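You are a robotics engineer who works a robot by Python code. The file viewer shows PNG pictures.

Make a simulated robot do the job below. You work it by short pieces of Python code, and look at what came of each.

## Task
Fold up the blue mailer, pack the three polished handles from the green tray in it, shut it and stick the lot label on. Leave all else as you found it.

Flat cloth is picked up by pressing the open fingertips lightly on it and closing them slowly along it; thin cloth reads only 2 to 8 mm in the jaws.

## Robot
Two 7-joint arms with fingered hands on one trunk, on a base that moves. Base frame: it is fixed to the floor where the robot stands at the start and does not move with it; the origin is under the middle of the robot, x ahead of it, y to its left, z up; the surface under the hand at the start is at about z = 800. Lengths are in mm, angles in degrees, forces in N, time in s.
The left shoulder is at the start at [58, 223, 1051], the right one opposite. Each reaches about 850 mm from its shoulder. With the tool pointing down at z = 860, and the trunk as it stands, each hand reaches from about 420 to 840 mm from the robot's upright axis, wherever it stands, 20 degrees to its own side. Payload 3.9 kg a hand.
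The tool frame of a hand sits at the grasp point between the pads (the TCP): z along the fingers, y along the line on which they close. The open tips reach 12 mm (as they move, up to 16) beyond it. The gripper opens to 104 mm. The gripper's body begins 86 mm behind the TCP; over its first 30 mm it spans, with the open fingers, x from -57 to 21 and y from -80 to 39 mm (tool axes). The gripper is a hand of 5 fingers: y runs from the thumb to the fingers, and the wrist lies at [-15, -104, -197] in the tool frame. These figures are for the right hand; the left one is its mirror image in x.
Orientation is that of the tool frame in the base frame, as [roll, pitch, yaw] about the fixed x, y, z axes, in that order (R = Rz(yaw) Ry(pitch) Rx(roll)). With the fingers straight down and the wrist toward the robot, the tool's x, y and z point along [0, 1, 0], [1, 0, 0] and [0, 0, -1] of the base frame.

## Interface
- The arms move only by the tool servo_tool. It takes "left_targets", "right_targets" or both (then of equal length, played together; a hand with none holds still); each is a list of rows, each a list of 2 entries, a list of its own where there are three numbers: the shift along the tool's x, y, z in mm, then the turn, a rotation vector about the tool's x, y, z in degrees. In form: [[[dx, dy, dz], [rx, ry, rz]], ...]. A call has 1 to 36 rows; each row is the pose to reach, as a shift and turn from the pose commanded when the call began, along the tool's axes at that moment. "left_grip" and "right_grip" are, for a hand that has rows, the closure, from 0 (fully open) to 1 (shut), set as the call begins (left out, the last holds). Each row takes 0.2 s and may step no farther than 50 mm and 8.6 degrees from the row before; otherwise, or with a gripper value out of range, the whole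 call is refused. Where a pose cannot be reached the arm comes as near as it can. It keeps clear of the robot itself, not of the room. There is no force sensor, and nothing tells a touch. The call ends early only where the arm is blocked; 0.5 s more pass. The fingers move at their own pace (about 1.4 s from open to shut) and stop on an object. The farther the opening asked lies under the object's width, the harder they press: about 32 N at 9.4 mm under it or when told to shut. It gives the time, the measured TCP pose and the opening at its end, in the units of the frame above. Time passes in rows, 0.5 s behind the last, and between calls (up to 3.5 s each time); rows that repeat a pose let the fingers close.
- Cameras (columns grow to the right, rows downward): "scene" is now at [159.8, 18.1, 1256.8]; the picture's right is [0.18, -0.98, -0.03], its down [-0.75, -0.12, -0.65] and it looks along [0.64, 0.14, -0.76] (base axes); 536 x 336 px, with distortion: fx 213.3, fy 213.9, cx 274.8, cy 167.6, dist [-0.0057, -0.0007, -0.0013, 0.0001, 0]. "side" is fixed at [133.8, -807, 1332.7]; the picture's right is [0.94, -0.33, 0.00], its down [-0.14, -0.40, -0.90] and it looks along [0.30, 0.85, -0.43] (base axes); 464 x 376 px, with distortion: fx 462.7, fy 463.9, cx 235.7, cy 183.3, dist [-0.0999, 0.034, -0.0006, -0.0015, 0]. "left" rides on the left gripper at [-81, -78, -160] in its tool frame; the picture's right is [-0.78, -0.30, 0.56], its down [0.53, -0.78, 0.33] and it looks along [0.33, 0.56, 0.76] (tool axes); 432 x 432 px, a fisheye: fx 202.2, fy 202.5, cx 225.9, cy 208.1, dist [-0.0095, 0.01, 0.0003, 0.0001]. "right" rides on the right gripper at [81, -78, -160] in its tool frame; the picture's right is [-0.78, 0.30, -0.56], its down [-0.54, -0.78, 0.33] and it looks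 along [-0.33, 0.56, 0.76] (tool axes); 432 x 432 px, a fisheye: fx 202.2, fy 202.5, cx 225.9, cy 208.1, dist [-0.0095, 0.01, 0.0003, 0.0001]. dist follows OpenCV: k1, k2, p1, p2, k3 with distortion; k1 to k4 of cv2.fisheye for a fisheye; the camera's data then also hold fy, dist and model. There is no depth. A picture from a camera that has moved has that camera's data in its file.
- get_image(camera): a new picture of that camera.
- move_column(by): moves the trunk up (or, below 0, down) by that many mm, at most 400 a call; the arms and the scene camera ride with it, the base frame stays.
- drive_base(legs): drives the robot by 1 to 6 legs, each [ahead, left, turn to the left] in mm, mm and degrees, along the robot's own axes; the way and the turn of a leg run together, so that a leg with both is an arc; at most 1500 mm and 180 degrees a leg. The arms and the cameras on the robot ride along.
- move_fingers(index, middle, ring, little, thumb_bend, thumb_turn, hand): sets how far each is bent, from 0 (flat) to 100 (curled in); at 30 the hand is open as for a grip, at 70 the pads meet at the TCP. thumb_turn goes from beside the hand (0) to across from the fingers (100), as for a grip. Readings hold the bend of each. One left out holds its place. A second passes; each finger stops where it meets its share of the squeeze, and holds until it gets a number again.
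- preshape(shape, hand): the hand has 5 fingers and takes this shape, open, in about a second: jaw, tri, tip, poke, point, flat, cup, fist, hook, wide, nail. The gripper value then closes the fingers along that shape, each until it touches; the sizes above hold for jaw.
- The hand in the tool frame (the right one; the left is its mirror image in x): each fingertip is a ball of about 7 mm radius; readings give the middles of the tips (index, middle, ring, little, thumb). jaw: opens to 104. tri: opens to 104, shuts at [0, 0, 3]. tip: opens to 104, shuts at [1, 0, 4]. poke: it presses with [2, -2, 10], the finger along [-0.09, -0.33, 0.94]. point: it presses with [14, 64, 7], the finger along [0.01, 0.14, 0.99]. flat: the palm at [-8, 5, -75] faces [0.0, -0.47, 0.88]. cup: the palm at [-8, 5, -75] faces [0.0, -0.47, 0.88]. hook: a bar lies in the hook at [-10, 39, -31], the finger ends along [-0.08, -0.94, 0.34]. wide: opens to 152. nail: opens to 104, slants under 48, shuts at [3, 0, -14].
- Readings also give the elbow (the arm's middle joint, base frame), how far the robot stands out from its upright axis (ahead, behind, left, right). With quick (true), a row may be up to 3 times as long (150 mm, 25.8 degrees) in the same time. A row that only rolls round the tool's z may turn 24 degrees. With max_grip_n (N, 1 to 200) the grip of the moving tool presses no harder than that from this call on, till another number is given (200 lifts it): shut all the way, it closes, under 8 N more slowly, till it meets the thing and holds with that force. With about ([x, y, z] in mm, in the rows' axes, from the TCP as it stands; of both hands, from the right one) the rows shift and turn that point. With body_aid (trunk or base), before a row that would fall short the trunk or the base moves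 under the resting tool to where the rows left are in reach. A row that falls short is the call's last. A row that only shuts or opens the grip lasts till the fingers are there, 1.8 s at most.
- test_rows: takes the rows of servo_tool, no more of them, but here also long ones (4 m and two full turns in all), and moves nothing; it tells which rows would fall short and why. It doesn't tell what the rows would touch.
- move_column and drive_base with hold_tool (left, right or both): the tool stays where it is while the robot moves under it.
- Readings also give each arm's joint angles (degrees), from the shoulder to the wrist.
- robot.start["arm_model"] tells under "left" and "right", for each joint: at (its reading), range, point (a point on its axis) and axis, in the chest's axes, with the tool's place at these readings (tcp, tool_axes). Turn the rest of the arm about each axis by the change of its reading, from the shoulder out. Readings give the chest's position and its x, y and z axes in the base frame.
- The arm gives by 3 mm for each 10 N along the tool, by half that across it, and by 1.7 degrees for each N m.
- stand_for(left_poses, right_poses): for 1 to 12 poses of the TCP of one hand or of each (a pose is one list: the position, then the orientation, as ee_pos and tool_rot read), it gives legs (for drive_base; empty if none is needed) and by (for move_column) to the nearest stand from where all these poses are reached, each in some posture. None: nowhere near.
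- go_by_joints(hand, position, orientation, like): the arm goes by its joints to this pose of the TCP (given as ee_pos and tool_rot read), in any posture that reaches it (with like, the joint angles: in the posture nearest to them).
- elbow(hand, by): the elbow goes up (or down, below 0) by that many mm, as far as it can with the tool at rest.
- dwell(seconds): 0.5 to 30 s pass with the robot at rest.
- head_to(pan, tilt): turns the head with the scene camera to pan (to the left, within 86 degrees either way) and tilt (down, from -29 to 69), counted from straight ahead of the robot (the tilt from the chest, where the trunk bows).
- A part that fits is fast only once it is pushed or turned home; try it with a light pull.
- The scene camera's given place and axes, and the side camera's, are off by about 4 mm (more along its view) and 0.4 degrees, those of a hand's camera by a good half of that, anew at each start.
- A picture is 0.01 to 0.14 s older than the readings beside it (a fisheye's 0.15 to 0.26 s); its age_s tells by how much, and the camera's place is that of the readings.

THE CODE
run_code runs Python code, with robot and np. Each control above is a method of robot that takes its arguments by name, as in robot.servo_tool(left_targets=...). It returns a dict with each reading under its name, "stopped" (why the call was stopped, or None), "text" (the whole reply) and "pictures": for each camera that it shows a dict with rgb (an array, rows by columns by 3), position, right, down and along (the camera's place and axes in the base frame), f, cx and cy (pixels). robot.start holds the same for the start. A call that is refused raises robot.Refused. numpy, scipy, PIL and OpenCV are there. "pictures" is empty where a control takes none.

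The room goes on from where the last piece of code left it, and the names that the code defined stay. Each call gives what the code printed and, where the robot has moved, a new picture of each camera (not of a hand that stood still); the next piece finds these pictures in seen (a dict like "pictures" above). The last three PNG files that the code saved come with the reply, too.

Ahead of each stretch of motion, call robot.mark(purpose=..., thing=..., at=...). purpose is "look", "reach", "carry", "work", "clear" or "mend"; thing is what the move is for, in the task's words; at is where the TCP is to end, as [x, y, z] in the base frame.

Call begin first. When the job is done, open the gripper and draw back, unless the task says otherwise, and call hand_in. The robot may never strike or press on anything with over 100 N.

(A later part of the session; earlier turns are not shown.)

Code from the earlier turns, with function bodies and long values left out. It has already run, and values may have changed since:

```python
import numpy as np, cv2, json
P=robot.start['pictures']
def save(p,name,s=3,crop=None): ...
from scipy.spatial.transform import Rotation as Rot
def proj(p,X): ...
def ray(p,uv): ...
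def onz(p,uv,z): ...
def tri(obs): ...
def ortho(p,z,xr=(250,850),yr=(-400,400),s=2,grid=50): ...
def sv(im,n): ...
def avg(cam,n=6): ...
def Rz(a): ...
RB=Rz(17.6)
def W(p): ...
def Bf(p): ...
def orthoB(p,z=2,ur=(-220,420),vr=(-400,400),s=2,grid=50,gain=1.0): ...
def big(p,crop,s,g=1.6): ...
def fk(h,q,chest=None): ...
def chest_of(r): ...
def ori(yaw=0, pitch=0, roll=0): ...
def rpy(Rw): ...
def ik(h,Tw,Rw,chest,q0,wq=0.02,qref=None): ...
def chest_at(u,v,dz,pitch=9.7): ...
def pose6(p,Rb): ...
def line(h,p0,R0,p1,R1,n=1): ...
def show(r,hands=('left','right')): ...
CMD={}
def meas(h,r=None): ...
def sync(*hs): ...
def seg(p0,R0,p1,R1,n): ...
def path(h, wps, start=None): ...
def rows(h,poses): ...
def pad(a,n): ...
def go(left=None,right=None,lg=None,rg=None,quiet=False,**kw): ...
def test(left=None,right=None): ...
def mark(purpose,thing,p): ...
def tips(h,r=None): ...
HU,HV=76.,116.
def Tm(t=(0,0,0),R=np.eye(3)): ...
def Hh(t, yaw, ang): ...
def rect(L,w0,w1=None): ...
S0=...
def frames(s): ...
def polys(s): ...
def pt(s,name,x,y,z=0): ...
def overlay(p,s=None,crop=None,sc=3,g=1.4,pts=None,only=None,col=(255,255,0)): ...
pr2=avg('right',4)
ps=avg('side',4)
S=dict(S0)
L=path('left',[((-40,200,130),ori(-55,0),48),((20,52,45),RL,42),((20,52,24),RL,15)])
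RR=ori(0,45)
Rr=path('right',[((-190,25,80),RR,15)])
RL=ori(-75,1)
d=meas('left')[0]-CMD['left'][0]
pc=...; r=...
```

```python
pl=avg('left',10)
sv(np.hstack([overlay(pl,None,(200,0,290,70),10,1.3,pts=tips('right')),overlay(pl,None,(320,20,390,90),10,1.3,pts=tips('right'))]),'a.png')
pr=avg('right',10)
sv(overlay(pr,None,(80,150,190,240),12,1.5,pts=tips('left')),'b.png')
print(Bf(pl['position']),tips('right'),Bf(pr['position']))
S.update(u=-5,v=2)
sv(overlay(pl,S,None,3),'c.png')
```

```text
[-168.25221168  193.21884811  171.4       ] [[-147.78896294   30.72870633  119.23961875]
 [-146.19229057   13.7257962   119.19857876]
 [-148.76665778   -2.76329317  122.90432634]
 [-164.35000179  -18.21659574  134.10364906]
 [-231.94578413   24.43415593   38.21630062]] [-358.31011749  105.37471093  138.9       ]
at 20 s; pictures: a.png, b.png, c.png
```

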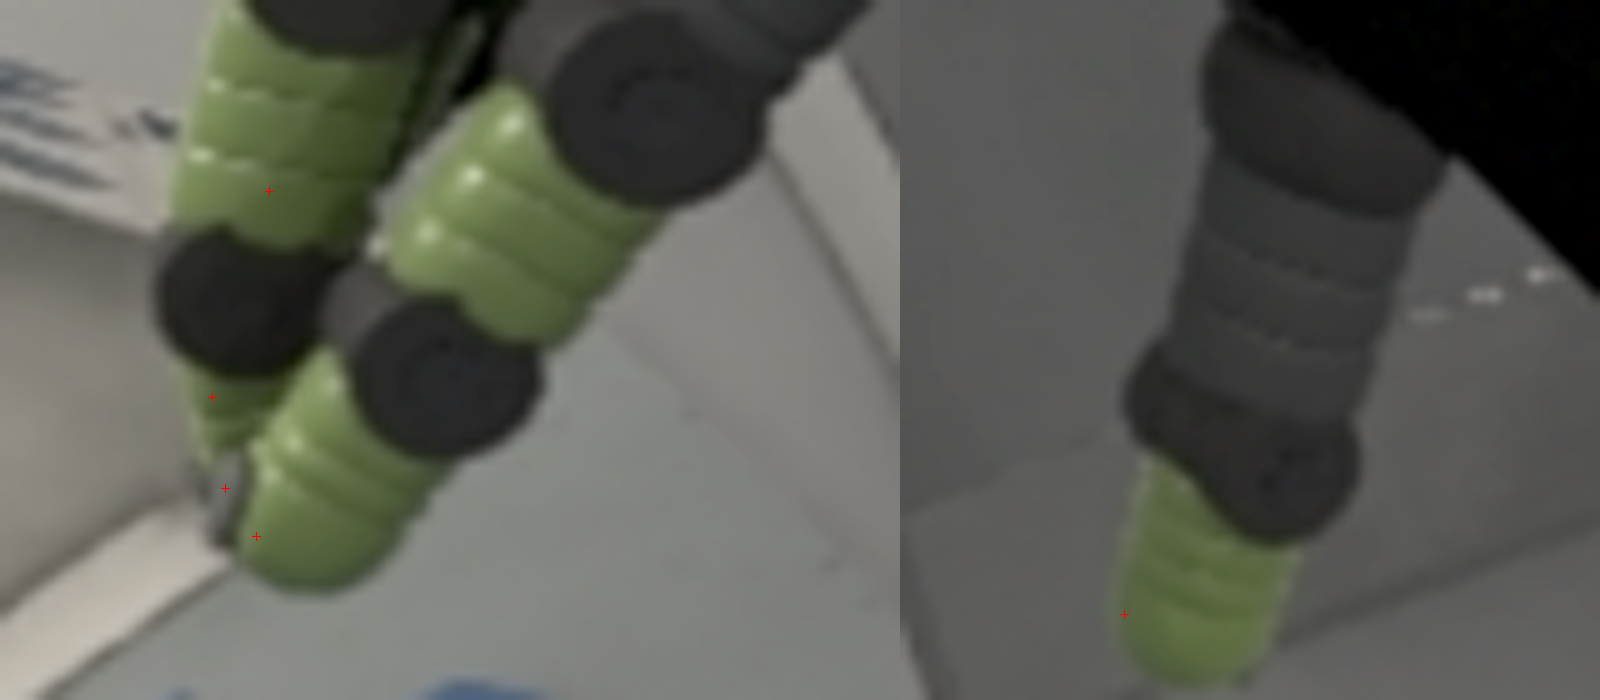

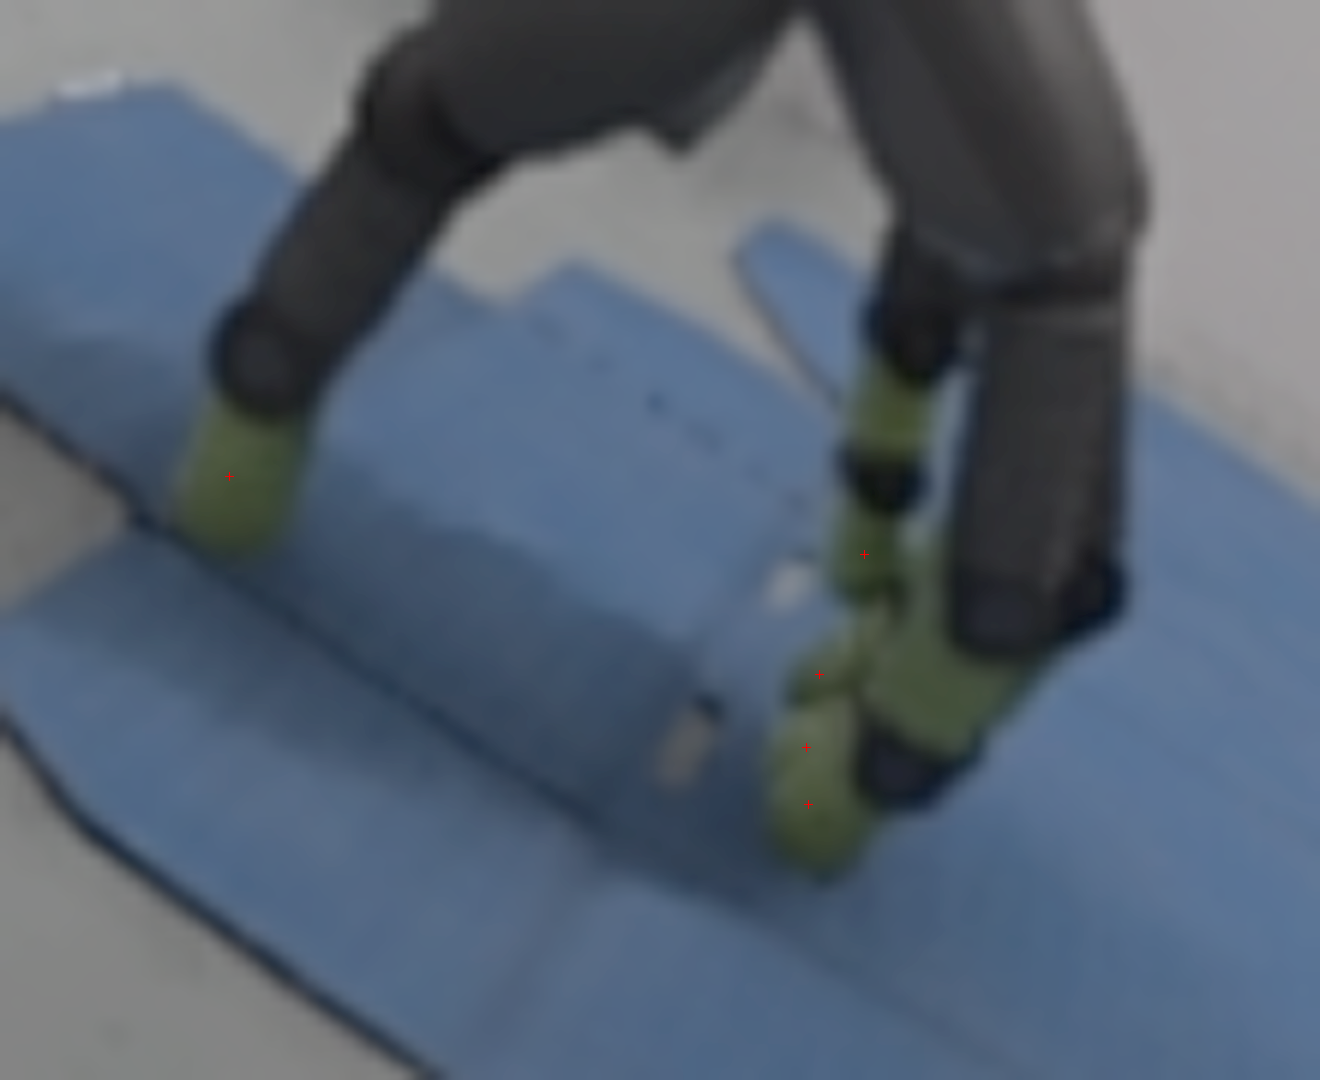

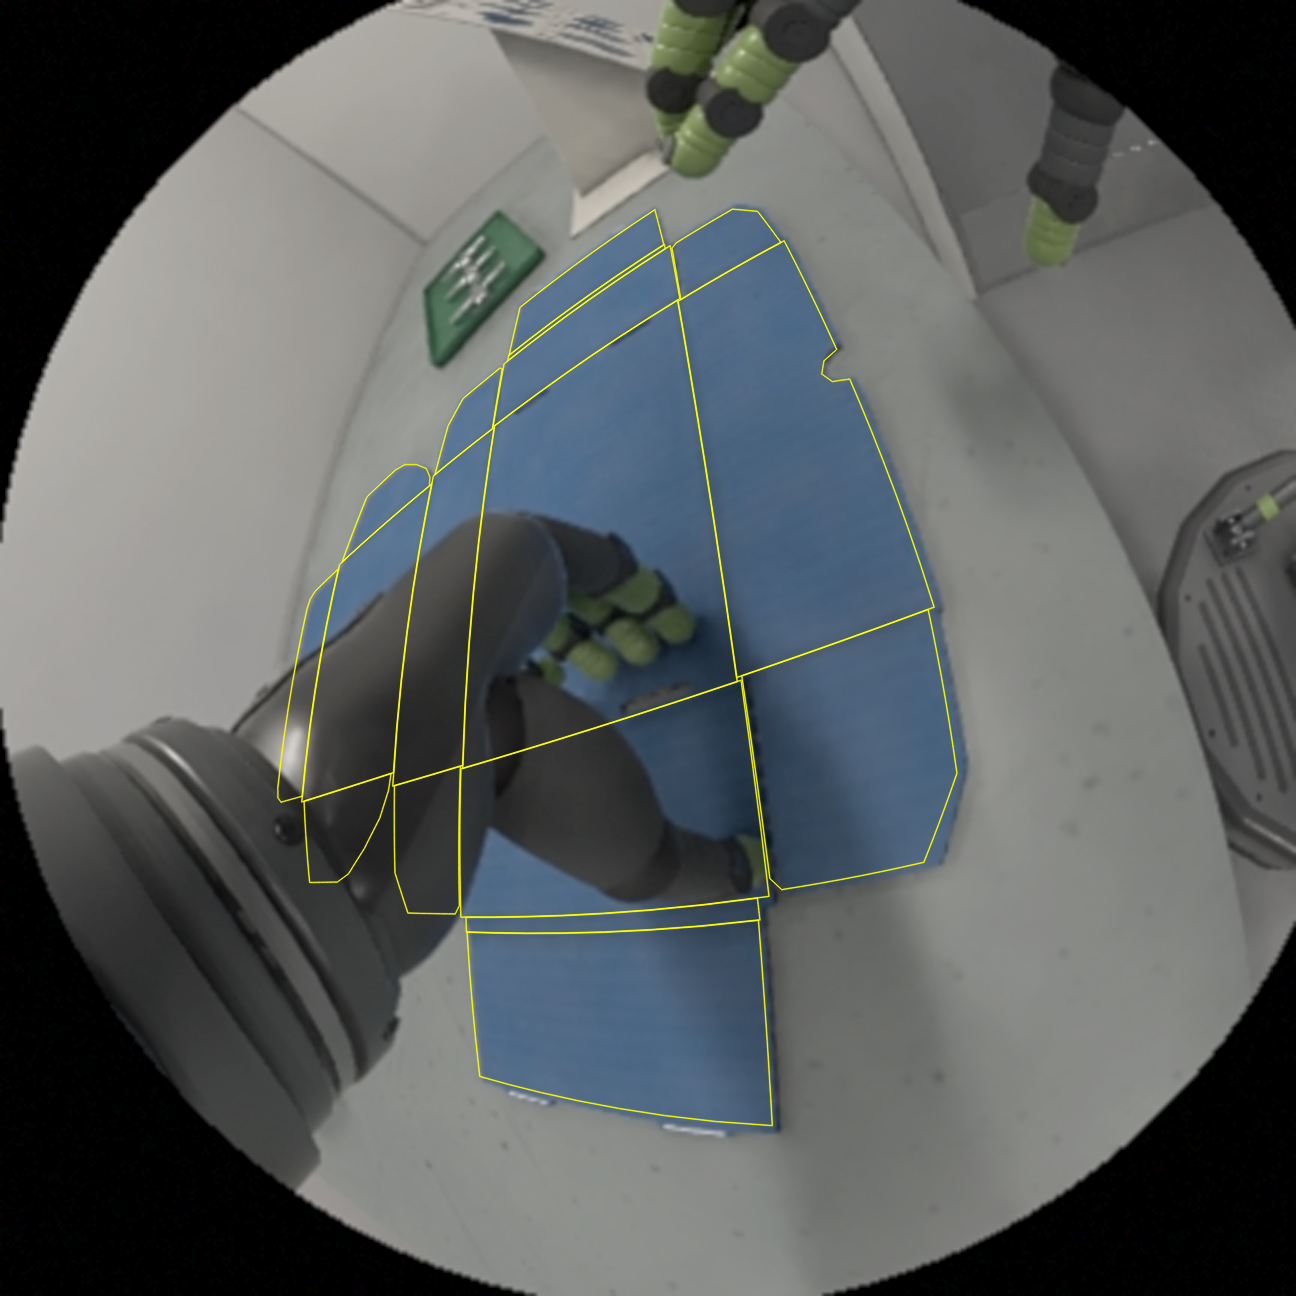

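```python
S.update(u=-6,v=3)
RR=ori(0,10)
mark('reach','front wall of the blue mailer',(-158,-30,20))
r=robot.preshape(shape='nail',hand='right'); show(r,('right',)); print(r['right_fingertips'])
r=go(right=path('right',[((-158,-30,22),RR,20)]),rg=0.68)
print(r['right_fingertips'],r['right_bend']); print(np.round(tips('right'),1))
pl=avg('left',6); pr=avg('right',6); ps=avg('side',4)
c=proj(pl,W(meas('right')[0])).astype(int); print(c)
sv(overlay(pl,None,(max(0,c[0]-60),max(0,c[1]-70),c[0]+60,c[1]+50),10,1.3,pts=tips('right')),'a.png')
sv(overlay(pr,None,(150,170,300,320),8,1.3,pts=tips('right')),'b.png')
c=proj(ps,W(meas('right')[0])).astype(int)
sv(overlay(ps,None,(max(0,c[0]-50),max(0,c[1]-70),c[0]+50,c[1]+30),10,1.3,pts=tips('right')),'c.png')
```

```text
{'stopped': None, 'clock': 20.7, 'robot x, y, heading': [-146.2, -21.6, 18.0], 'chest position': [-155.7, -24.1, 1139.8], 'head pan, tilt': [0.0, 44.0]}
right B [-191.3   24.8   80.4] z [ 0.71 -0.   -0.71] y [ 0.71 -0.    0.71] gap 97.8 nail q [ 41  31 -88 134 -44 -99  80] elbow [-381 -289  105]
[[-0.2, 58.1, 1.3], [-8.6, -4.8, -43.4], [-25.2, -7.1, -51.8], [-35.6, -8.5, -57.1], [-0.7, -58.6, 1.2]]
{'stopped': None, 'clock': 22.3, 'robot x, y, heading': [-146.2, -21.6, 18.0], 'chest position': [-154.3, -25.1, 1140.6], 'head pan, tilt': [0.0, 44.0]}
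right B [-162.   -31.1   22.2] z [ 0.17 -0.   -0.99] y [0.99 0.   0.17] gap 36.6 nail q [ 47  40 -69 129  10 -90  74] elbow [-374 -333  154]
   right meas-cmd [-4.  -1.1  0.2] rot [-0.2  0.4 -0. ]
[[1.0, 21.4, -15.1], [-9.0, -4.1, -47.6], [-25.1, -7.0, -56.2], [-36.3, -8.0, -61.9], [0.4, -26.8, -15.9]] [71.0, 93.0, 95.0, 96.0, 45.0, 100.0]
[[-143.4  -30.    40.7]
 [-174.   -39.9   68.5]
 [-178.3  -56.    76.5]
 [-180.2  -67.2   82. ]
 [-191.1  -30.6   33.4]]
[274  90]
at 22 s; pictures: scene, right, side, a.png, b.png, c.png
```

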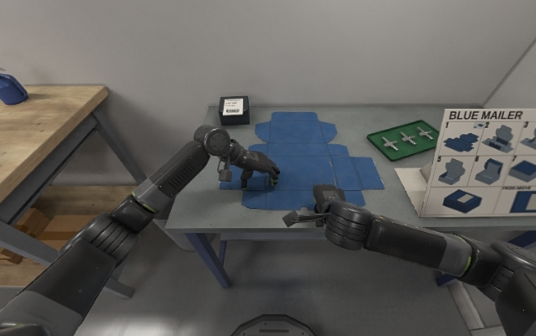

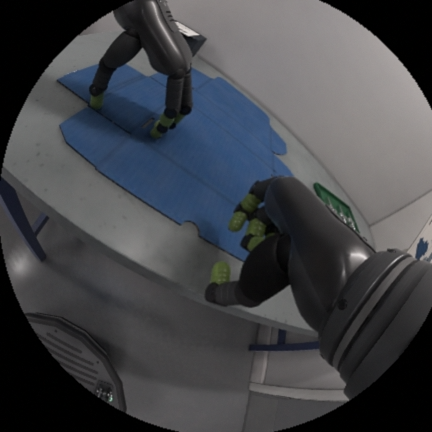

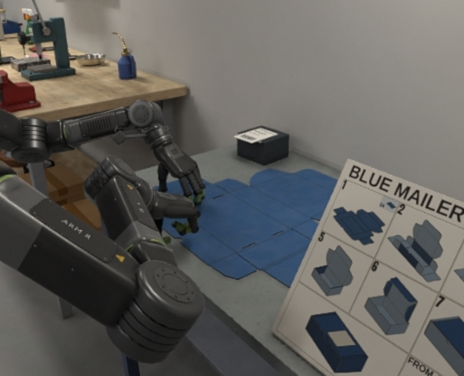

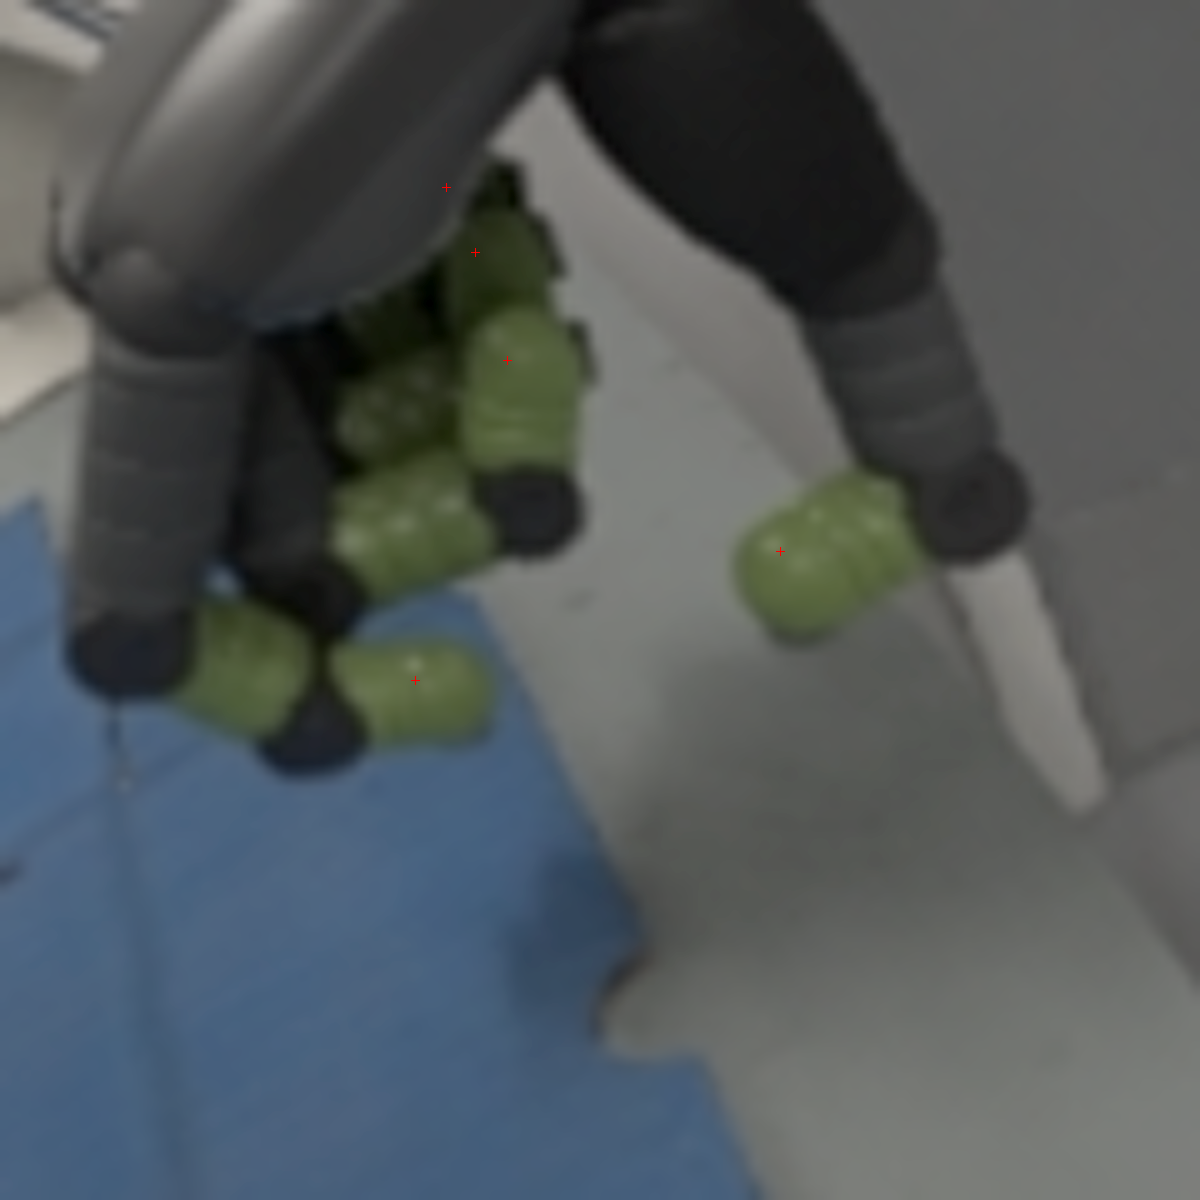

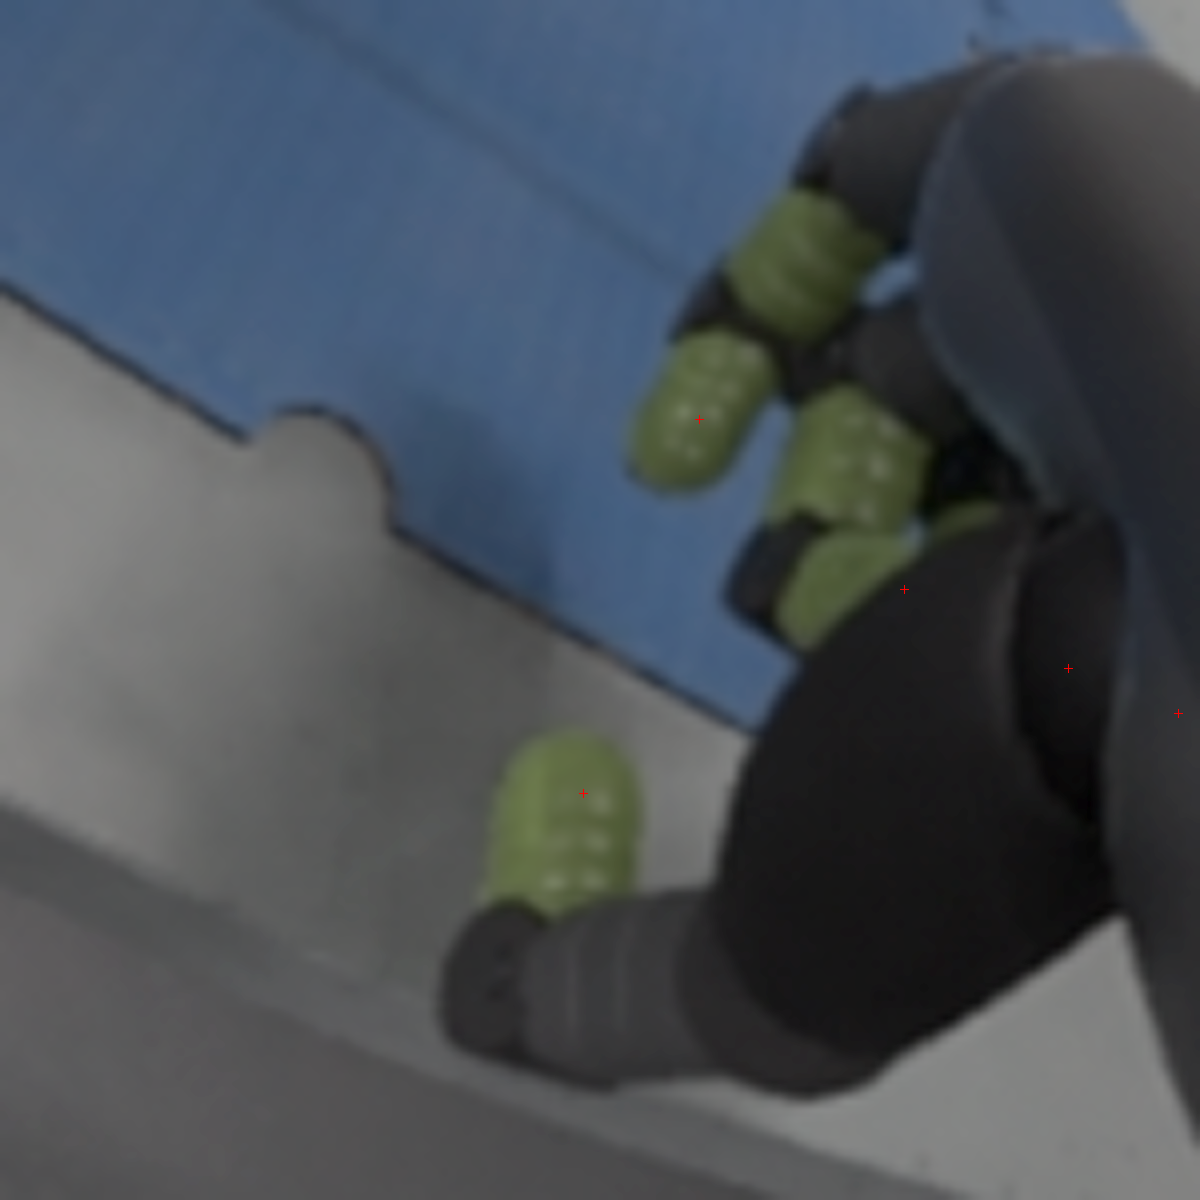

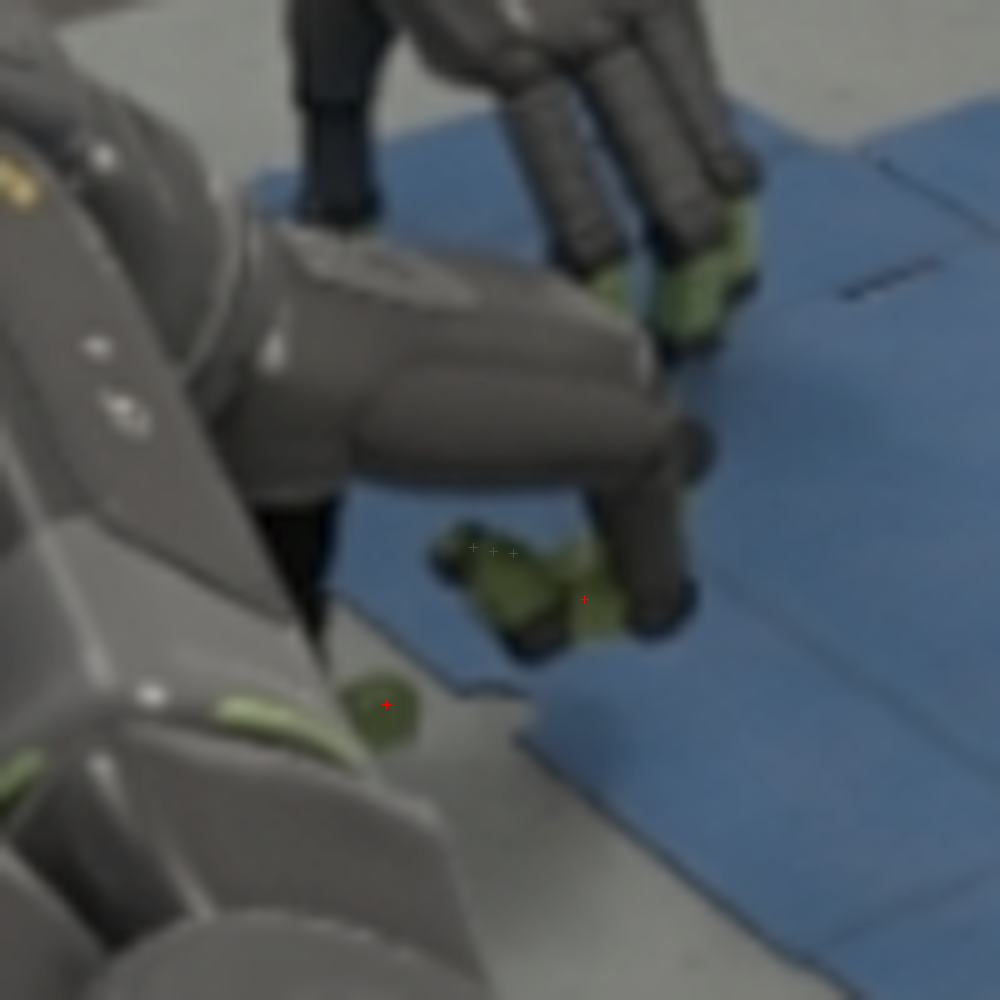

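```python
def px(x,y,x0,y0,s): return np.array([(x+0.5)/s-0.5+x0,(y+0.5)/s-0.5+y0])
p_,R_=meas('right')
def tt(a,b):
    X,e=tri([(pl,px(*a,214,20,10)),(pr,px(*b,150,170,8))]); Xb=Bf(X); return np.round(Xb,1),np.round(R_.T@(Xb-p_),1),e
print('thumb ball',tt((797,570),(570,803)))
print('thumb base of green',tt((905,520),(562,905)))
print('thumb IP disc',tt((975,505),(497,980)))
print('index ball',tt((445,692),(680,440)))
print('index base of green',tt((345,690),(725,360)))
print('index DIP disc',tt((310,730),(695,310)))
```

```text
thumb ball (array([-191.6,  -30.9,   30.2]), array([  0.2, -27.8, -12.8]), [array([-0.4, -0.2]), array([-0.5,  0.3])])
thumb base of green (array([-205.4,  -30.1,   32.4]), array([  1. , -41.1, -17.3]), [array([-1.7, -0.7]), array([-2.4,  1.3])])
thumb IP disc (array([-214.5,  -26.4,   31.6]), array([  4.7, -50.3, -18.1]), [array([-0.8, -0.3]), array([-1.1,  0.6])])
index ball (array([-145.5,  -29.6,   37.6]), array([  1.4,  18.8, -12.4]), [array([-0.3, -0.1]), array([-0.3,  0.2])])
index base of green (array([-135.7,  -29.9,   43.9]), array([  1.1,  29.6, -17. ]), [array([0.2, 0.1]), array([ 0.2, -0.1])])
index DIP disc (array([-130.2,  -25. ,   43.6]), array([  6. ,  34.9, -15.8]), [array([0.7, 0.3]), array([ 0.8, -0.5])])
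at 22 s; pictures: none, as the robot has not moved
```

```python
RR=ori(0,4)
mark('reach','front wall of the blue mailer',(-138,-35,-4))
r=go(right=path('right',[((-136,-35,2),RR,12),((-136,-35,-6),RR,3)]))
print(r['right_fingertips'],r['right_bend']); print(np.round(tips('right'),1))
def handviews(h='right',s=None,n=4):
    global pl,pr,ps,pc
    pl=avg('left',n); pr=avg('right',n)
    T=tips(h)
    for p,nm in((pl,'a.png'),(pr,'b.png')):
        c=proj(p,W((T[0]+T[4])/2)).astype(int); x0=int(np.clip(c[0]-60,0,312)); y0=int(np.clip(c[1]-60,0,312))
        sv(overlay(p,s,(x0,y0,x0+120,y0+120),9,1.4,pts=T[[0,4]]),nm); print(nm,x0,y0)
handviews()
```

```text
{'stopped': None, 'clock': 23.8, 'robot x, y, heading': [-146.2, -21.6, 18.0], 'chest position': [-154.2, -25.0, 1140.7], 'head pan, tilt': [0.0, 44.0]}
right B [-138.2  -34.7   -6.5] z [ 0.07 -0.   -1.  ] y [1.   0.   0.07] gap 33.3 nail q [ 48  40 -68 120  17 -84  70] elbow [-369 -333  154]
   right meas-cmd [-2.2  0.3 -0.5] rot [-0.1 -0.1  0. ]
[[2.0, 23.6, -14.6], [-8.8, -4.2, -46.6], [-25.5, -7.1, -54.3], [-36.4, -8.0, -60.5], [1.2, -24.5, -15.0]] [69.0, 93.0, 95.0, 96.0, 50.0, 100.0]
[[-115.7  -32.7    9.7]
 [-145.7  -43.5   39.7]
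 [-149.1  -60.2   47.2]
 [-150.5  -71.    53.3]
 [-163.7  -33.5    6.7]]
a.png 203 45
b.png 167 181
at 24 s; pictures: scene, right, side, a.png, b.png
```

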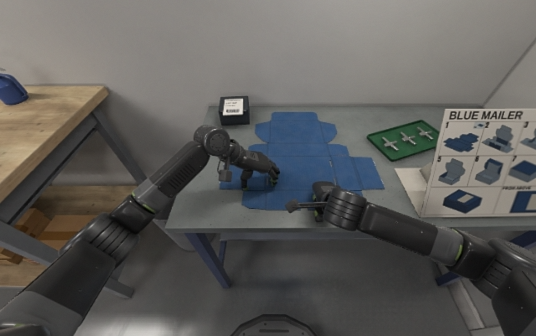

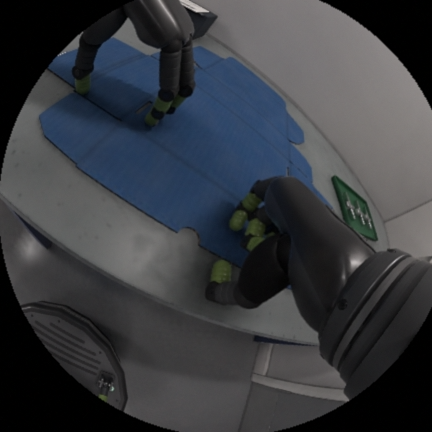

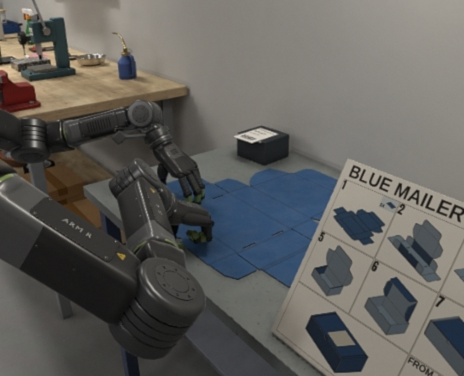

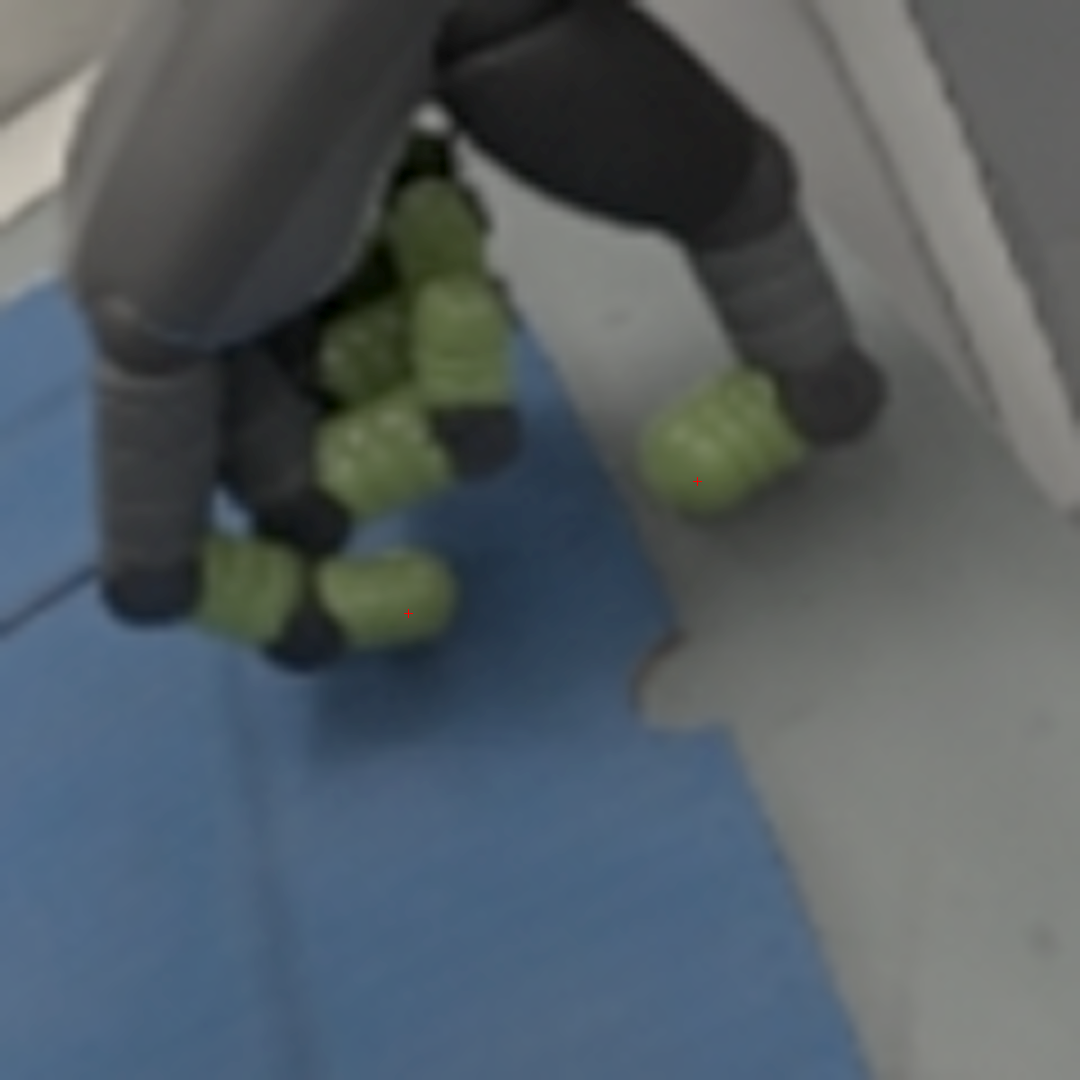

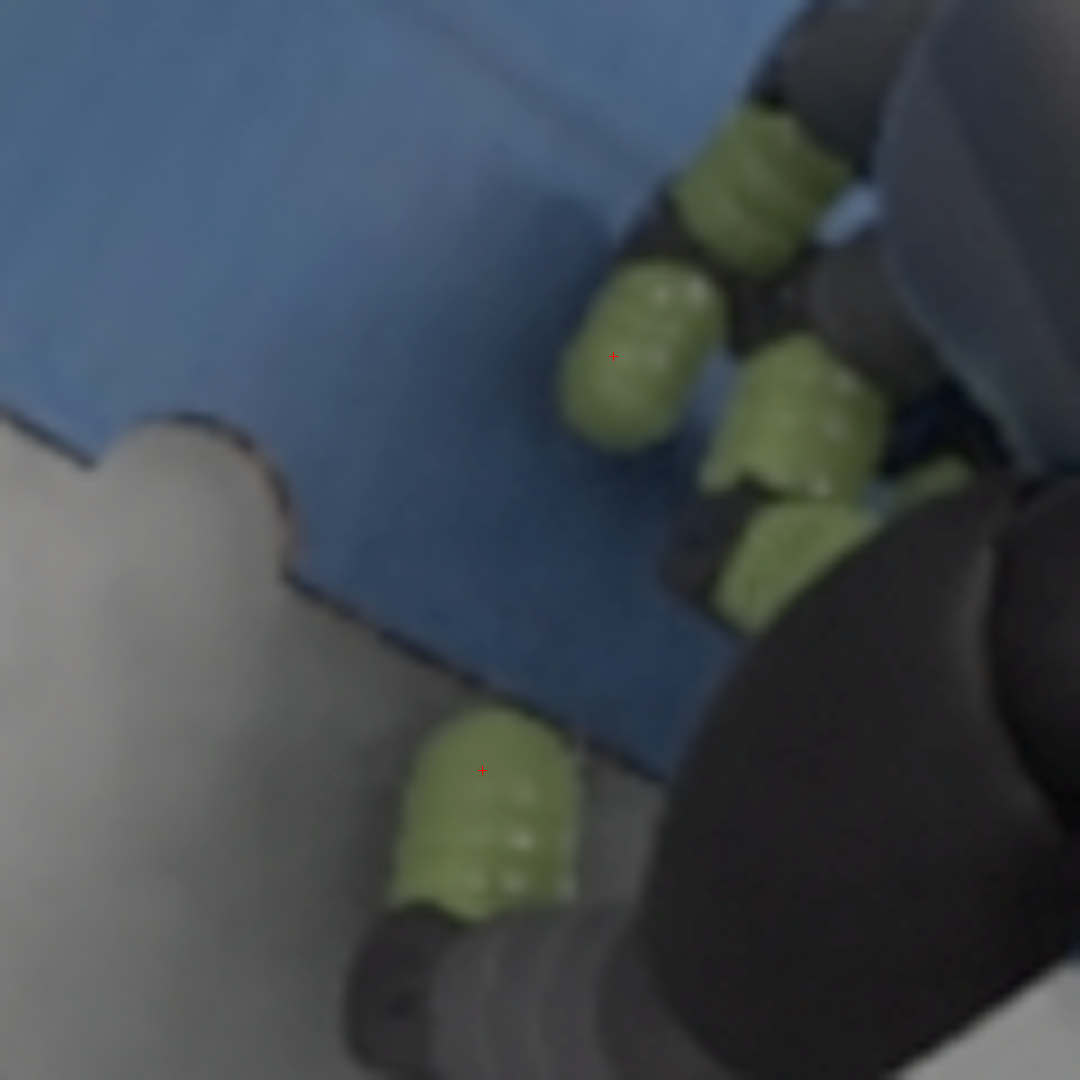

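```python
p_,R_=meas('right')
def tt(a,b,ca,cb,s=9):
    X,e=tri([(pl,px(*a,*ca,s)),(pr,px(*b,*cb,s))]); Xb=Bf(X); return np.round(Xb,1),np.round(R_.T@(Xb-p_),1),e
ca,cb=(203,45),(167,181)
print('thumb ball',tt((695,460),(490,792),ca,cb))
print('IP disc',tt((835,395),(400,1000),ca,cb))
print('index ball',tt((412,595),(620,390),ca,cb))
print('notch R',tt((683,628),(284,572),ca,cb))
print('notch L',tt((728,728),(92,463),ca,cb))
rr=robot.get_image(camera='right'); print([ (k,rr[k]) for k in rr if k not in('pictures','text')])
```

```text
thumb ball (array([-165.5,  -34.3,    9.1]), array([  0.4, -26.2, -17.5]), [array([0.6, 0.1]), array([ 0.8, -0.6])])
IP disc (array([-188.4,  -30.1,   12. ]), array([  4.6, -48.8, -22.1]), [array([0.6, 0.1]), array([ 0.8, -0.7])])
index ball (array([-117.8,  -35.4,    9.5]), array([ -0.7,  21.5, -14.5]), [array([0.6, 0.2]), array([ 0.8, -0.5])])
notch R (array([-152.4,  -10.3,    1.1]), array([ 24.5, -13.7,  -8.7]), [array([0.4, 0.1]), array([ 0.5, -0.3])])
notch L (array([-152.4,   10.9,   -0.2]), array([ 45.6, -13.7,  -7.4]), [array([0.3, 0.1]), array([ 0.3, -0.2])])
[('stopped', None), ('taken', '')]
at 24 s; pictures: none, as the robot has not moved
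```

```python
mark('work','front wall of the blue mailer',(-120,-35,-6))
r=robot.move_fingers(index=95,hand='right'); show(r,('right',)); print(r['right_fingertips'],r['right_bend'])
r=go(right=path('right',[((-119,-35,-6),RR,3)]))
print(r['right_fingertips'],r['right_bend']); print(np.round(tips('right'),1))
handviews()
```

```text
{'stopped': None, 'clock': 24.7, 'robot x, y, heading': [-146.2, -21.6, 18.0], 'chest position': [-154.4, -25.1, 1140.7], 'head pan, tilt': [0.0, 44.0]}
right B [-136.  -37.   -3.] z [ 0.07  0.   -1.  ] y [ 1.   -0.    0.07] gap 27.1 fingers q [ 48  40 -67 120  17 -84  71] elbow [-364 -331  156]
[[6.1, 17.4, -12.1], [-8.8, -4.2, -46.6], [-25.5, -7.1, -54.3], [-36.4, -8.0, -60.5], [1.2, -24.5, -15.0]] [72.0, 93.0, 95.0, 96.0, 50.0, 100.0]
{'stopped': None, 'clock': 26.4, 'robot x, y, heading': [-146.2, -21.6, 18.0], 'chest position': [-156.7, -25.5, 1139.5], 'head pan, tilt': [0.0, 44.0]}
right B [-120.4  -36.    -4.2] z [ 0.07 -0.   -1.  ] y [ 1.   -0.    0.07] gap 24.5 fingers q [ 49  38 -67 117  18 -83  69] elbow [-363 -325  154]
   right meas-cmd [-1.4 -1.   1.8] rot [-0.  -0.1 -0.1]
[[6.7, 13.1, -12.7], [-8.8, -4.2, -46.6], [-25.5, -7.1, -54.3], [-36.4, -8.0, -60.5], [1.2, -24.4, -14.8]] [73.0, 93.0, 95.0, 96.0, 50.0, 100.0]
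[[-108.2  -29.3    9.4]
 [-128.   -44.8   42. ]
 [-131.4  -61.5   49.5]
 [-132.8  -72.4   55.6]
 [-145.8  -34.7    8.8]]
a.png 195 48
b.png 167 185
at 26 s; pictures: scene, right, side, a.png, b.png
```

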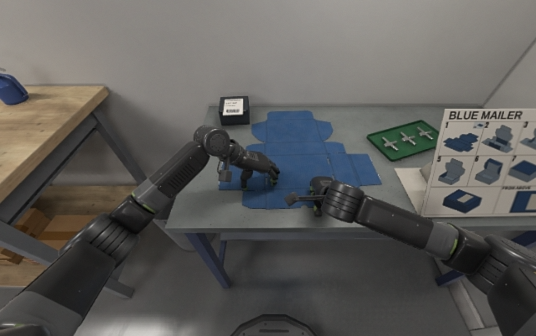

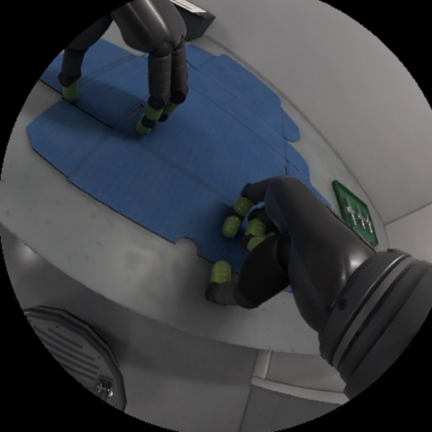

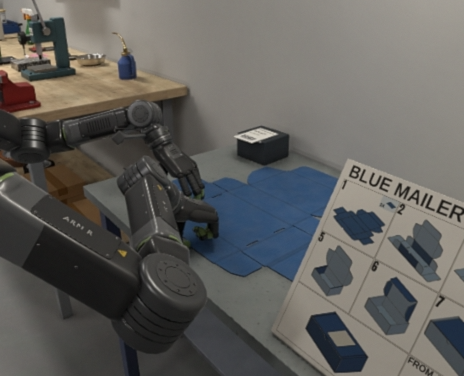

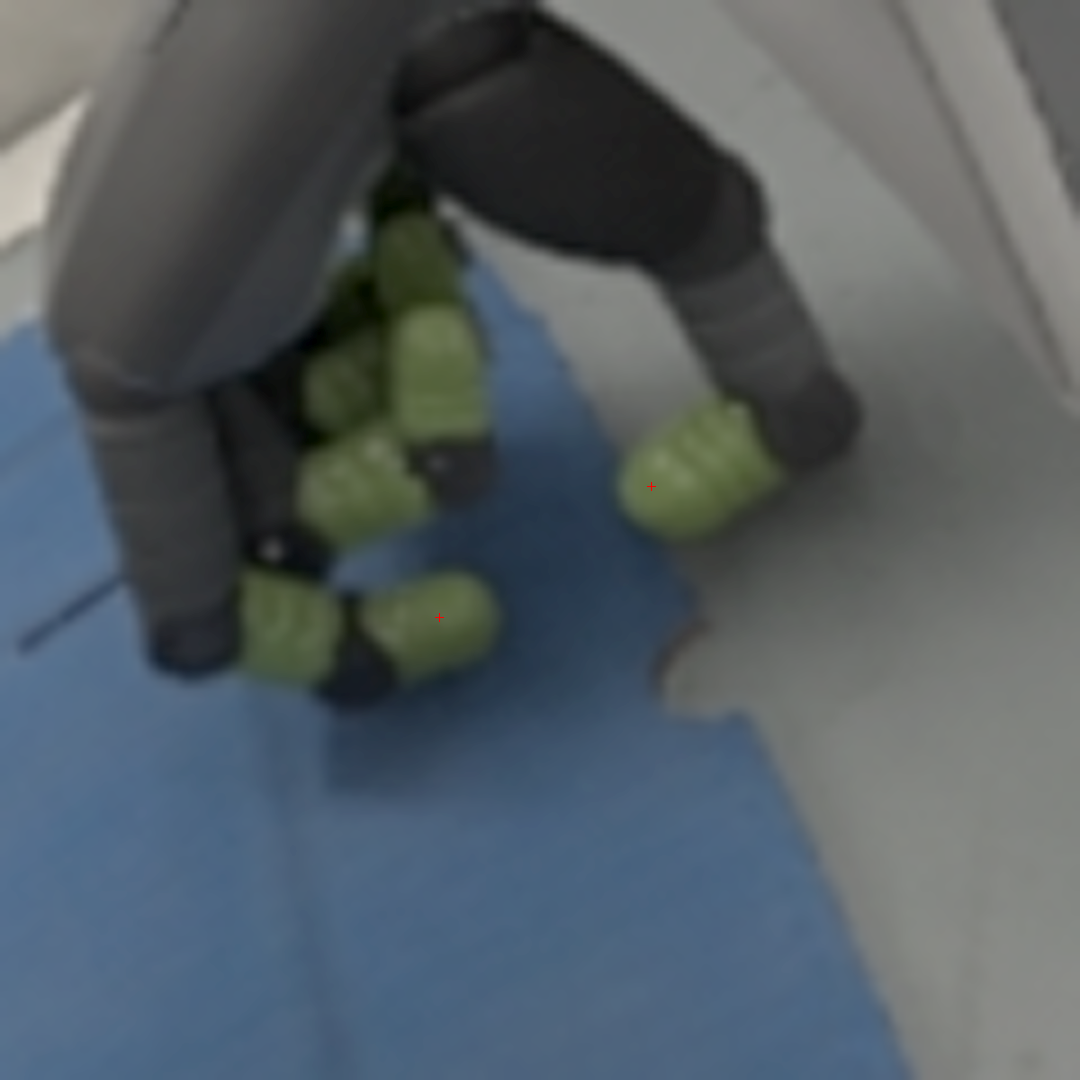

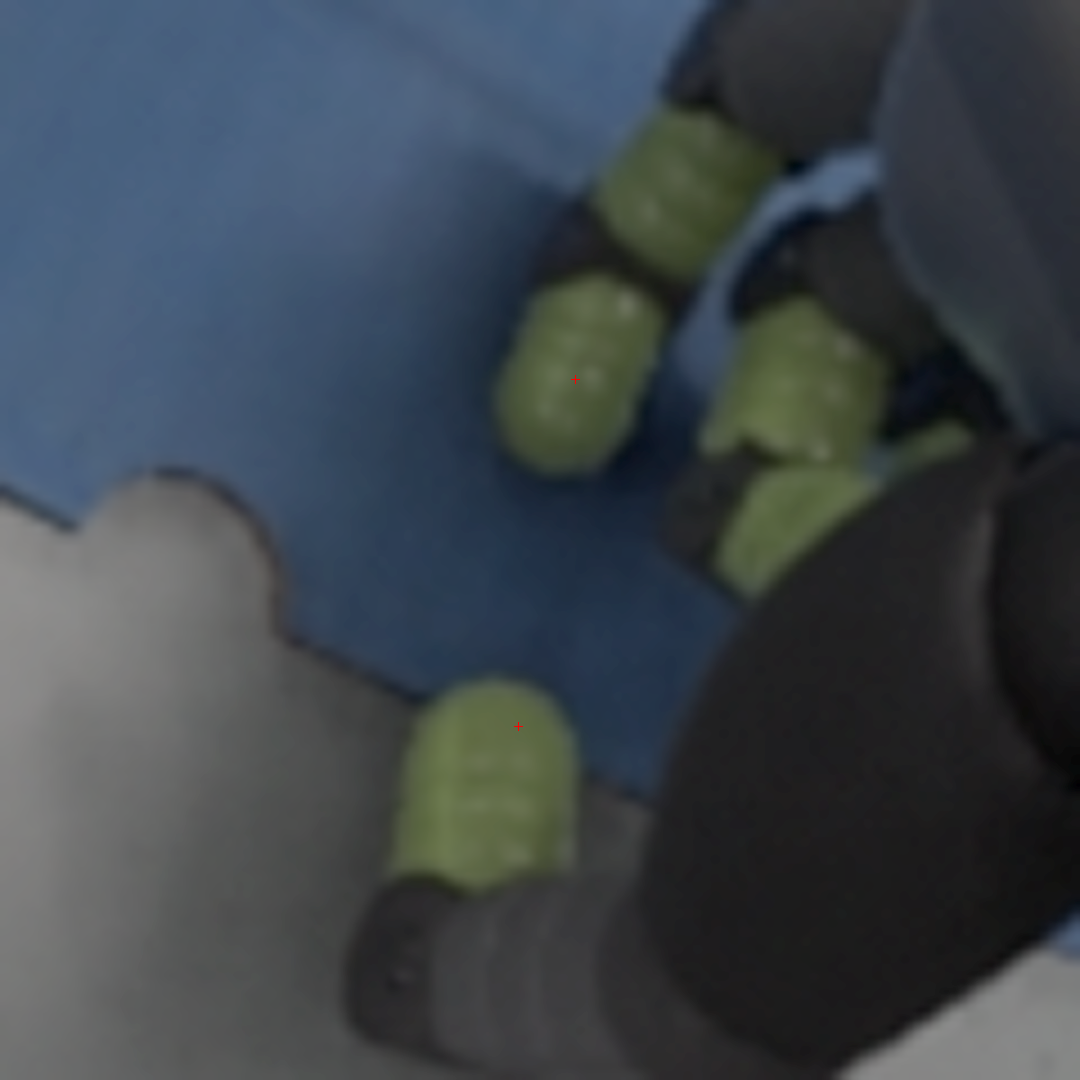

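```python
p_,R_=meas('right')
ca,cb=(195,48),(167,185)
print('thumb ball',tt((673,485),(490,765),ca,cb))
print('IP disc',tt((812,420),(400,972),ca,cb))
print('index ball',tt((455,618),(560,412),ca,cb))
print('notch R',tt((708,615),(277,632),ca,cb))
print('notch L',tt((745,713),(75,525),ca,cb))
ps=avg('side',8)
c=proj(ps,W(tips('right')[4])).astype(int)
sv(overlay(ps,None,(c[0]-30,c[1]-40,c[0]+50,c[1]+30),12,1.6),'c.png')
```

```text
thumb ball (array([-149.2,  -34.4,    7. ]), array([  1.5, -28. , -13.2]), [array([0.5, 0.1]), array([ 0.6, -0.5])])
IP disc (array([-172.4,  -30.2,    9.7]), array([  5.6, -50.9, -17.5]), [array([0.4, 0. ]), array([ 0.5, -0.5])])
index ball (array([-110.1,  -30.7,    6.3]), array([ 5.3, 11.1, -9.8]), [array([0.4, 0.1]), array([ 0.4, -0.4])])
notch R (array([-1.451e+02, -1.200e+01,  1.000e-01]), array([ 24. , -24.4,  -6. ]), [array([0.1, 0. ]), array([ 0.1, -0.1])])
notch L (array([-145.1,    9.7,   -0.7]), array([ 45.6, -24.4,  -5.3]), [array([0.5, 0.1]), array([ 0.5, -0.5])])
at 26 s; pictures: c.png
```

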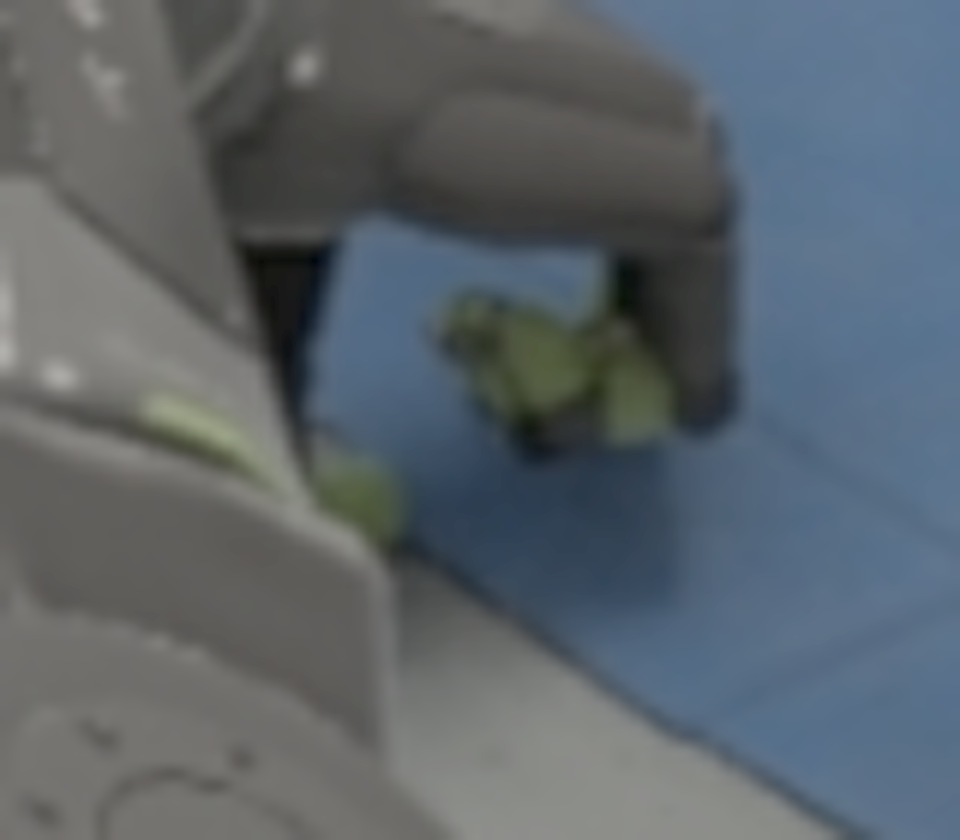

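```python
from scipy.optimize import minimize
# tool pose from a hand camera's data (settled value)
C2T={}
for h in('left','right'):
    p=P[h]; Rc=np.c_[p['right'],p['down'],p['along']]; Rt=Rot.from_euler('xyz',robot.start[h+'_tool_rot'],degrees=True).as_matrix()
    C2T[h]=(Rc.T@Rt, Rc.T@(np.array(robot.start[h+'_ee_pos'])-p['position']))
def now(h,p=None):
    p=p or robot.get_image(camera=h)['pictures'][h]; Rc=np.c_[p['right'],p['down'],p['along']]
    return Bf(p['position']+Rc@C2T[h][1]), RB.T@Rc@C2T[h][0]
def bluemap(p):
    a=p['rgb'].astype(np.float32); s=a.sum(2)+15
    b=(a[...,2]-a[...,0])/s
    pb=np.clip((b-0.03)/0.14,0,1)
    green=(a[...,1]-a[...,2])/s>0.06
    dark=(a.max(2)<62)&(b<0.15)
    ign=cv2.dilate((green|dark).astype(np.uint8),np.ones((3,3),np.uint8))>0
    return np.where(ign,0,2*pb-1).astype(np.float32)
def sil(p,s,ss=3):
    H_,W_=p['rgb'].shape[:2]; m=np.zeros((H_*ss,W_*ss),np.uint8)
    for k,pl_ in polys(s).items():
        c=np.vstack([np.linspace(pl_[i],pl_[(i+1)%len(pl_)],6,endpoint=False) for i in range(len(pl_))])
        cv2.fillPoly(m,[(np.clip((proj(p,W(c))+0.5)*ss-0.5,-5e3,5e3)*16).astype(np.int32)],255,cv2.LINE_8,4)
    return cv2.resize(m,(W_,H_),interpolation=cv2.INTER_AREA).astype(np.float32)/255
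def fit(s,pics,keys,step=4,minstep=0.25):
    s=dict(s); bm=[bluemap(p) for p in pics]
    sc=lambda s:sum(float((sil(p,s)*b).sum()) for p,b in zip(pics,bm))
    best=sc(s)
    while step>=minstep:
        imp=True
        while imp:
            imp=False
            for k in keys:
                for d in(1,-1):
                    t=dict(s); t[k]+=d*step*(0.3 if k=='yaw' else 1); v=sc(t)
                    if v>best: best=v;s=t;imp=True;break
        step/=2
    return s
def look(n=3):
    global pl,pr,ps,pc
    pl=avg('left',n); pr=avg('right',n); ps=avg('side',n); pc=avg('scene',n)
look()
for nm,pp in(('l',[pl]),('r',[pr]),('c',[pc]),('s',[ps]),('all',[pl,pr,pc,ps])):
    t=fit(S,pp,['u','v','yaw']); print(nm,{k:round(t[k],1) for k in('u','v','yaw')})
S=t
print(now('right')[0],now('left')[0],CMD['right'][0],CMD['left'][0])
sv(overlay(pl,S,None,3),'a.png')
```

```text
l {'u': 1.0, 'v': 8.5, 'yaw': 3.1}
r {'u': 0.0, 'v': 7, 'yaw': 3.5}
c {'u': 1.0, 'v': 8.5, 'yaw': 2.7}
s {'u': 0.0, 'v': 21.0, 'yaw': 1.7}
all {'u': 0.5, 'v': 8.5, 'yaw': 3.1}
[-121.47772756  -35.26976714   -4.804219  ] [-69.08040026 137.66611949  14.22441375] [-119.  -35.   -6.] [-68.  137.    7.5]
at 26 s; pictures: a.png
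```

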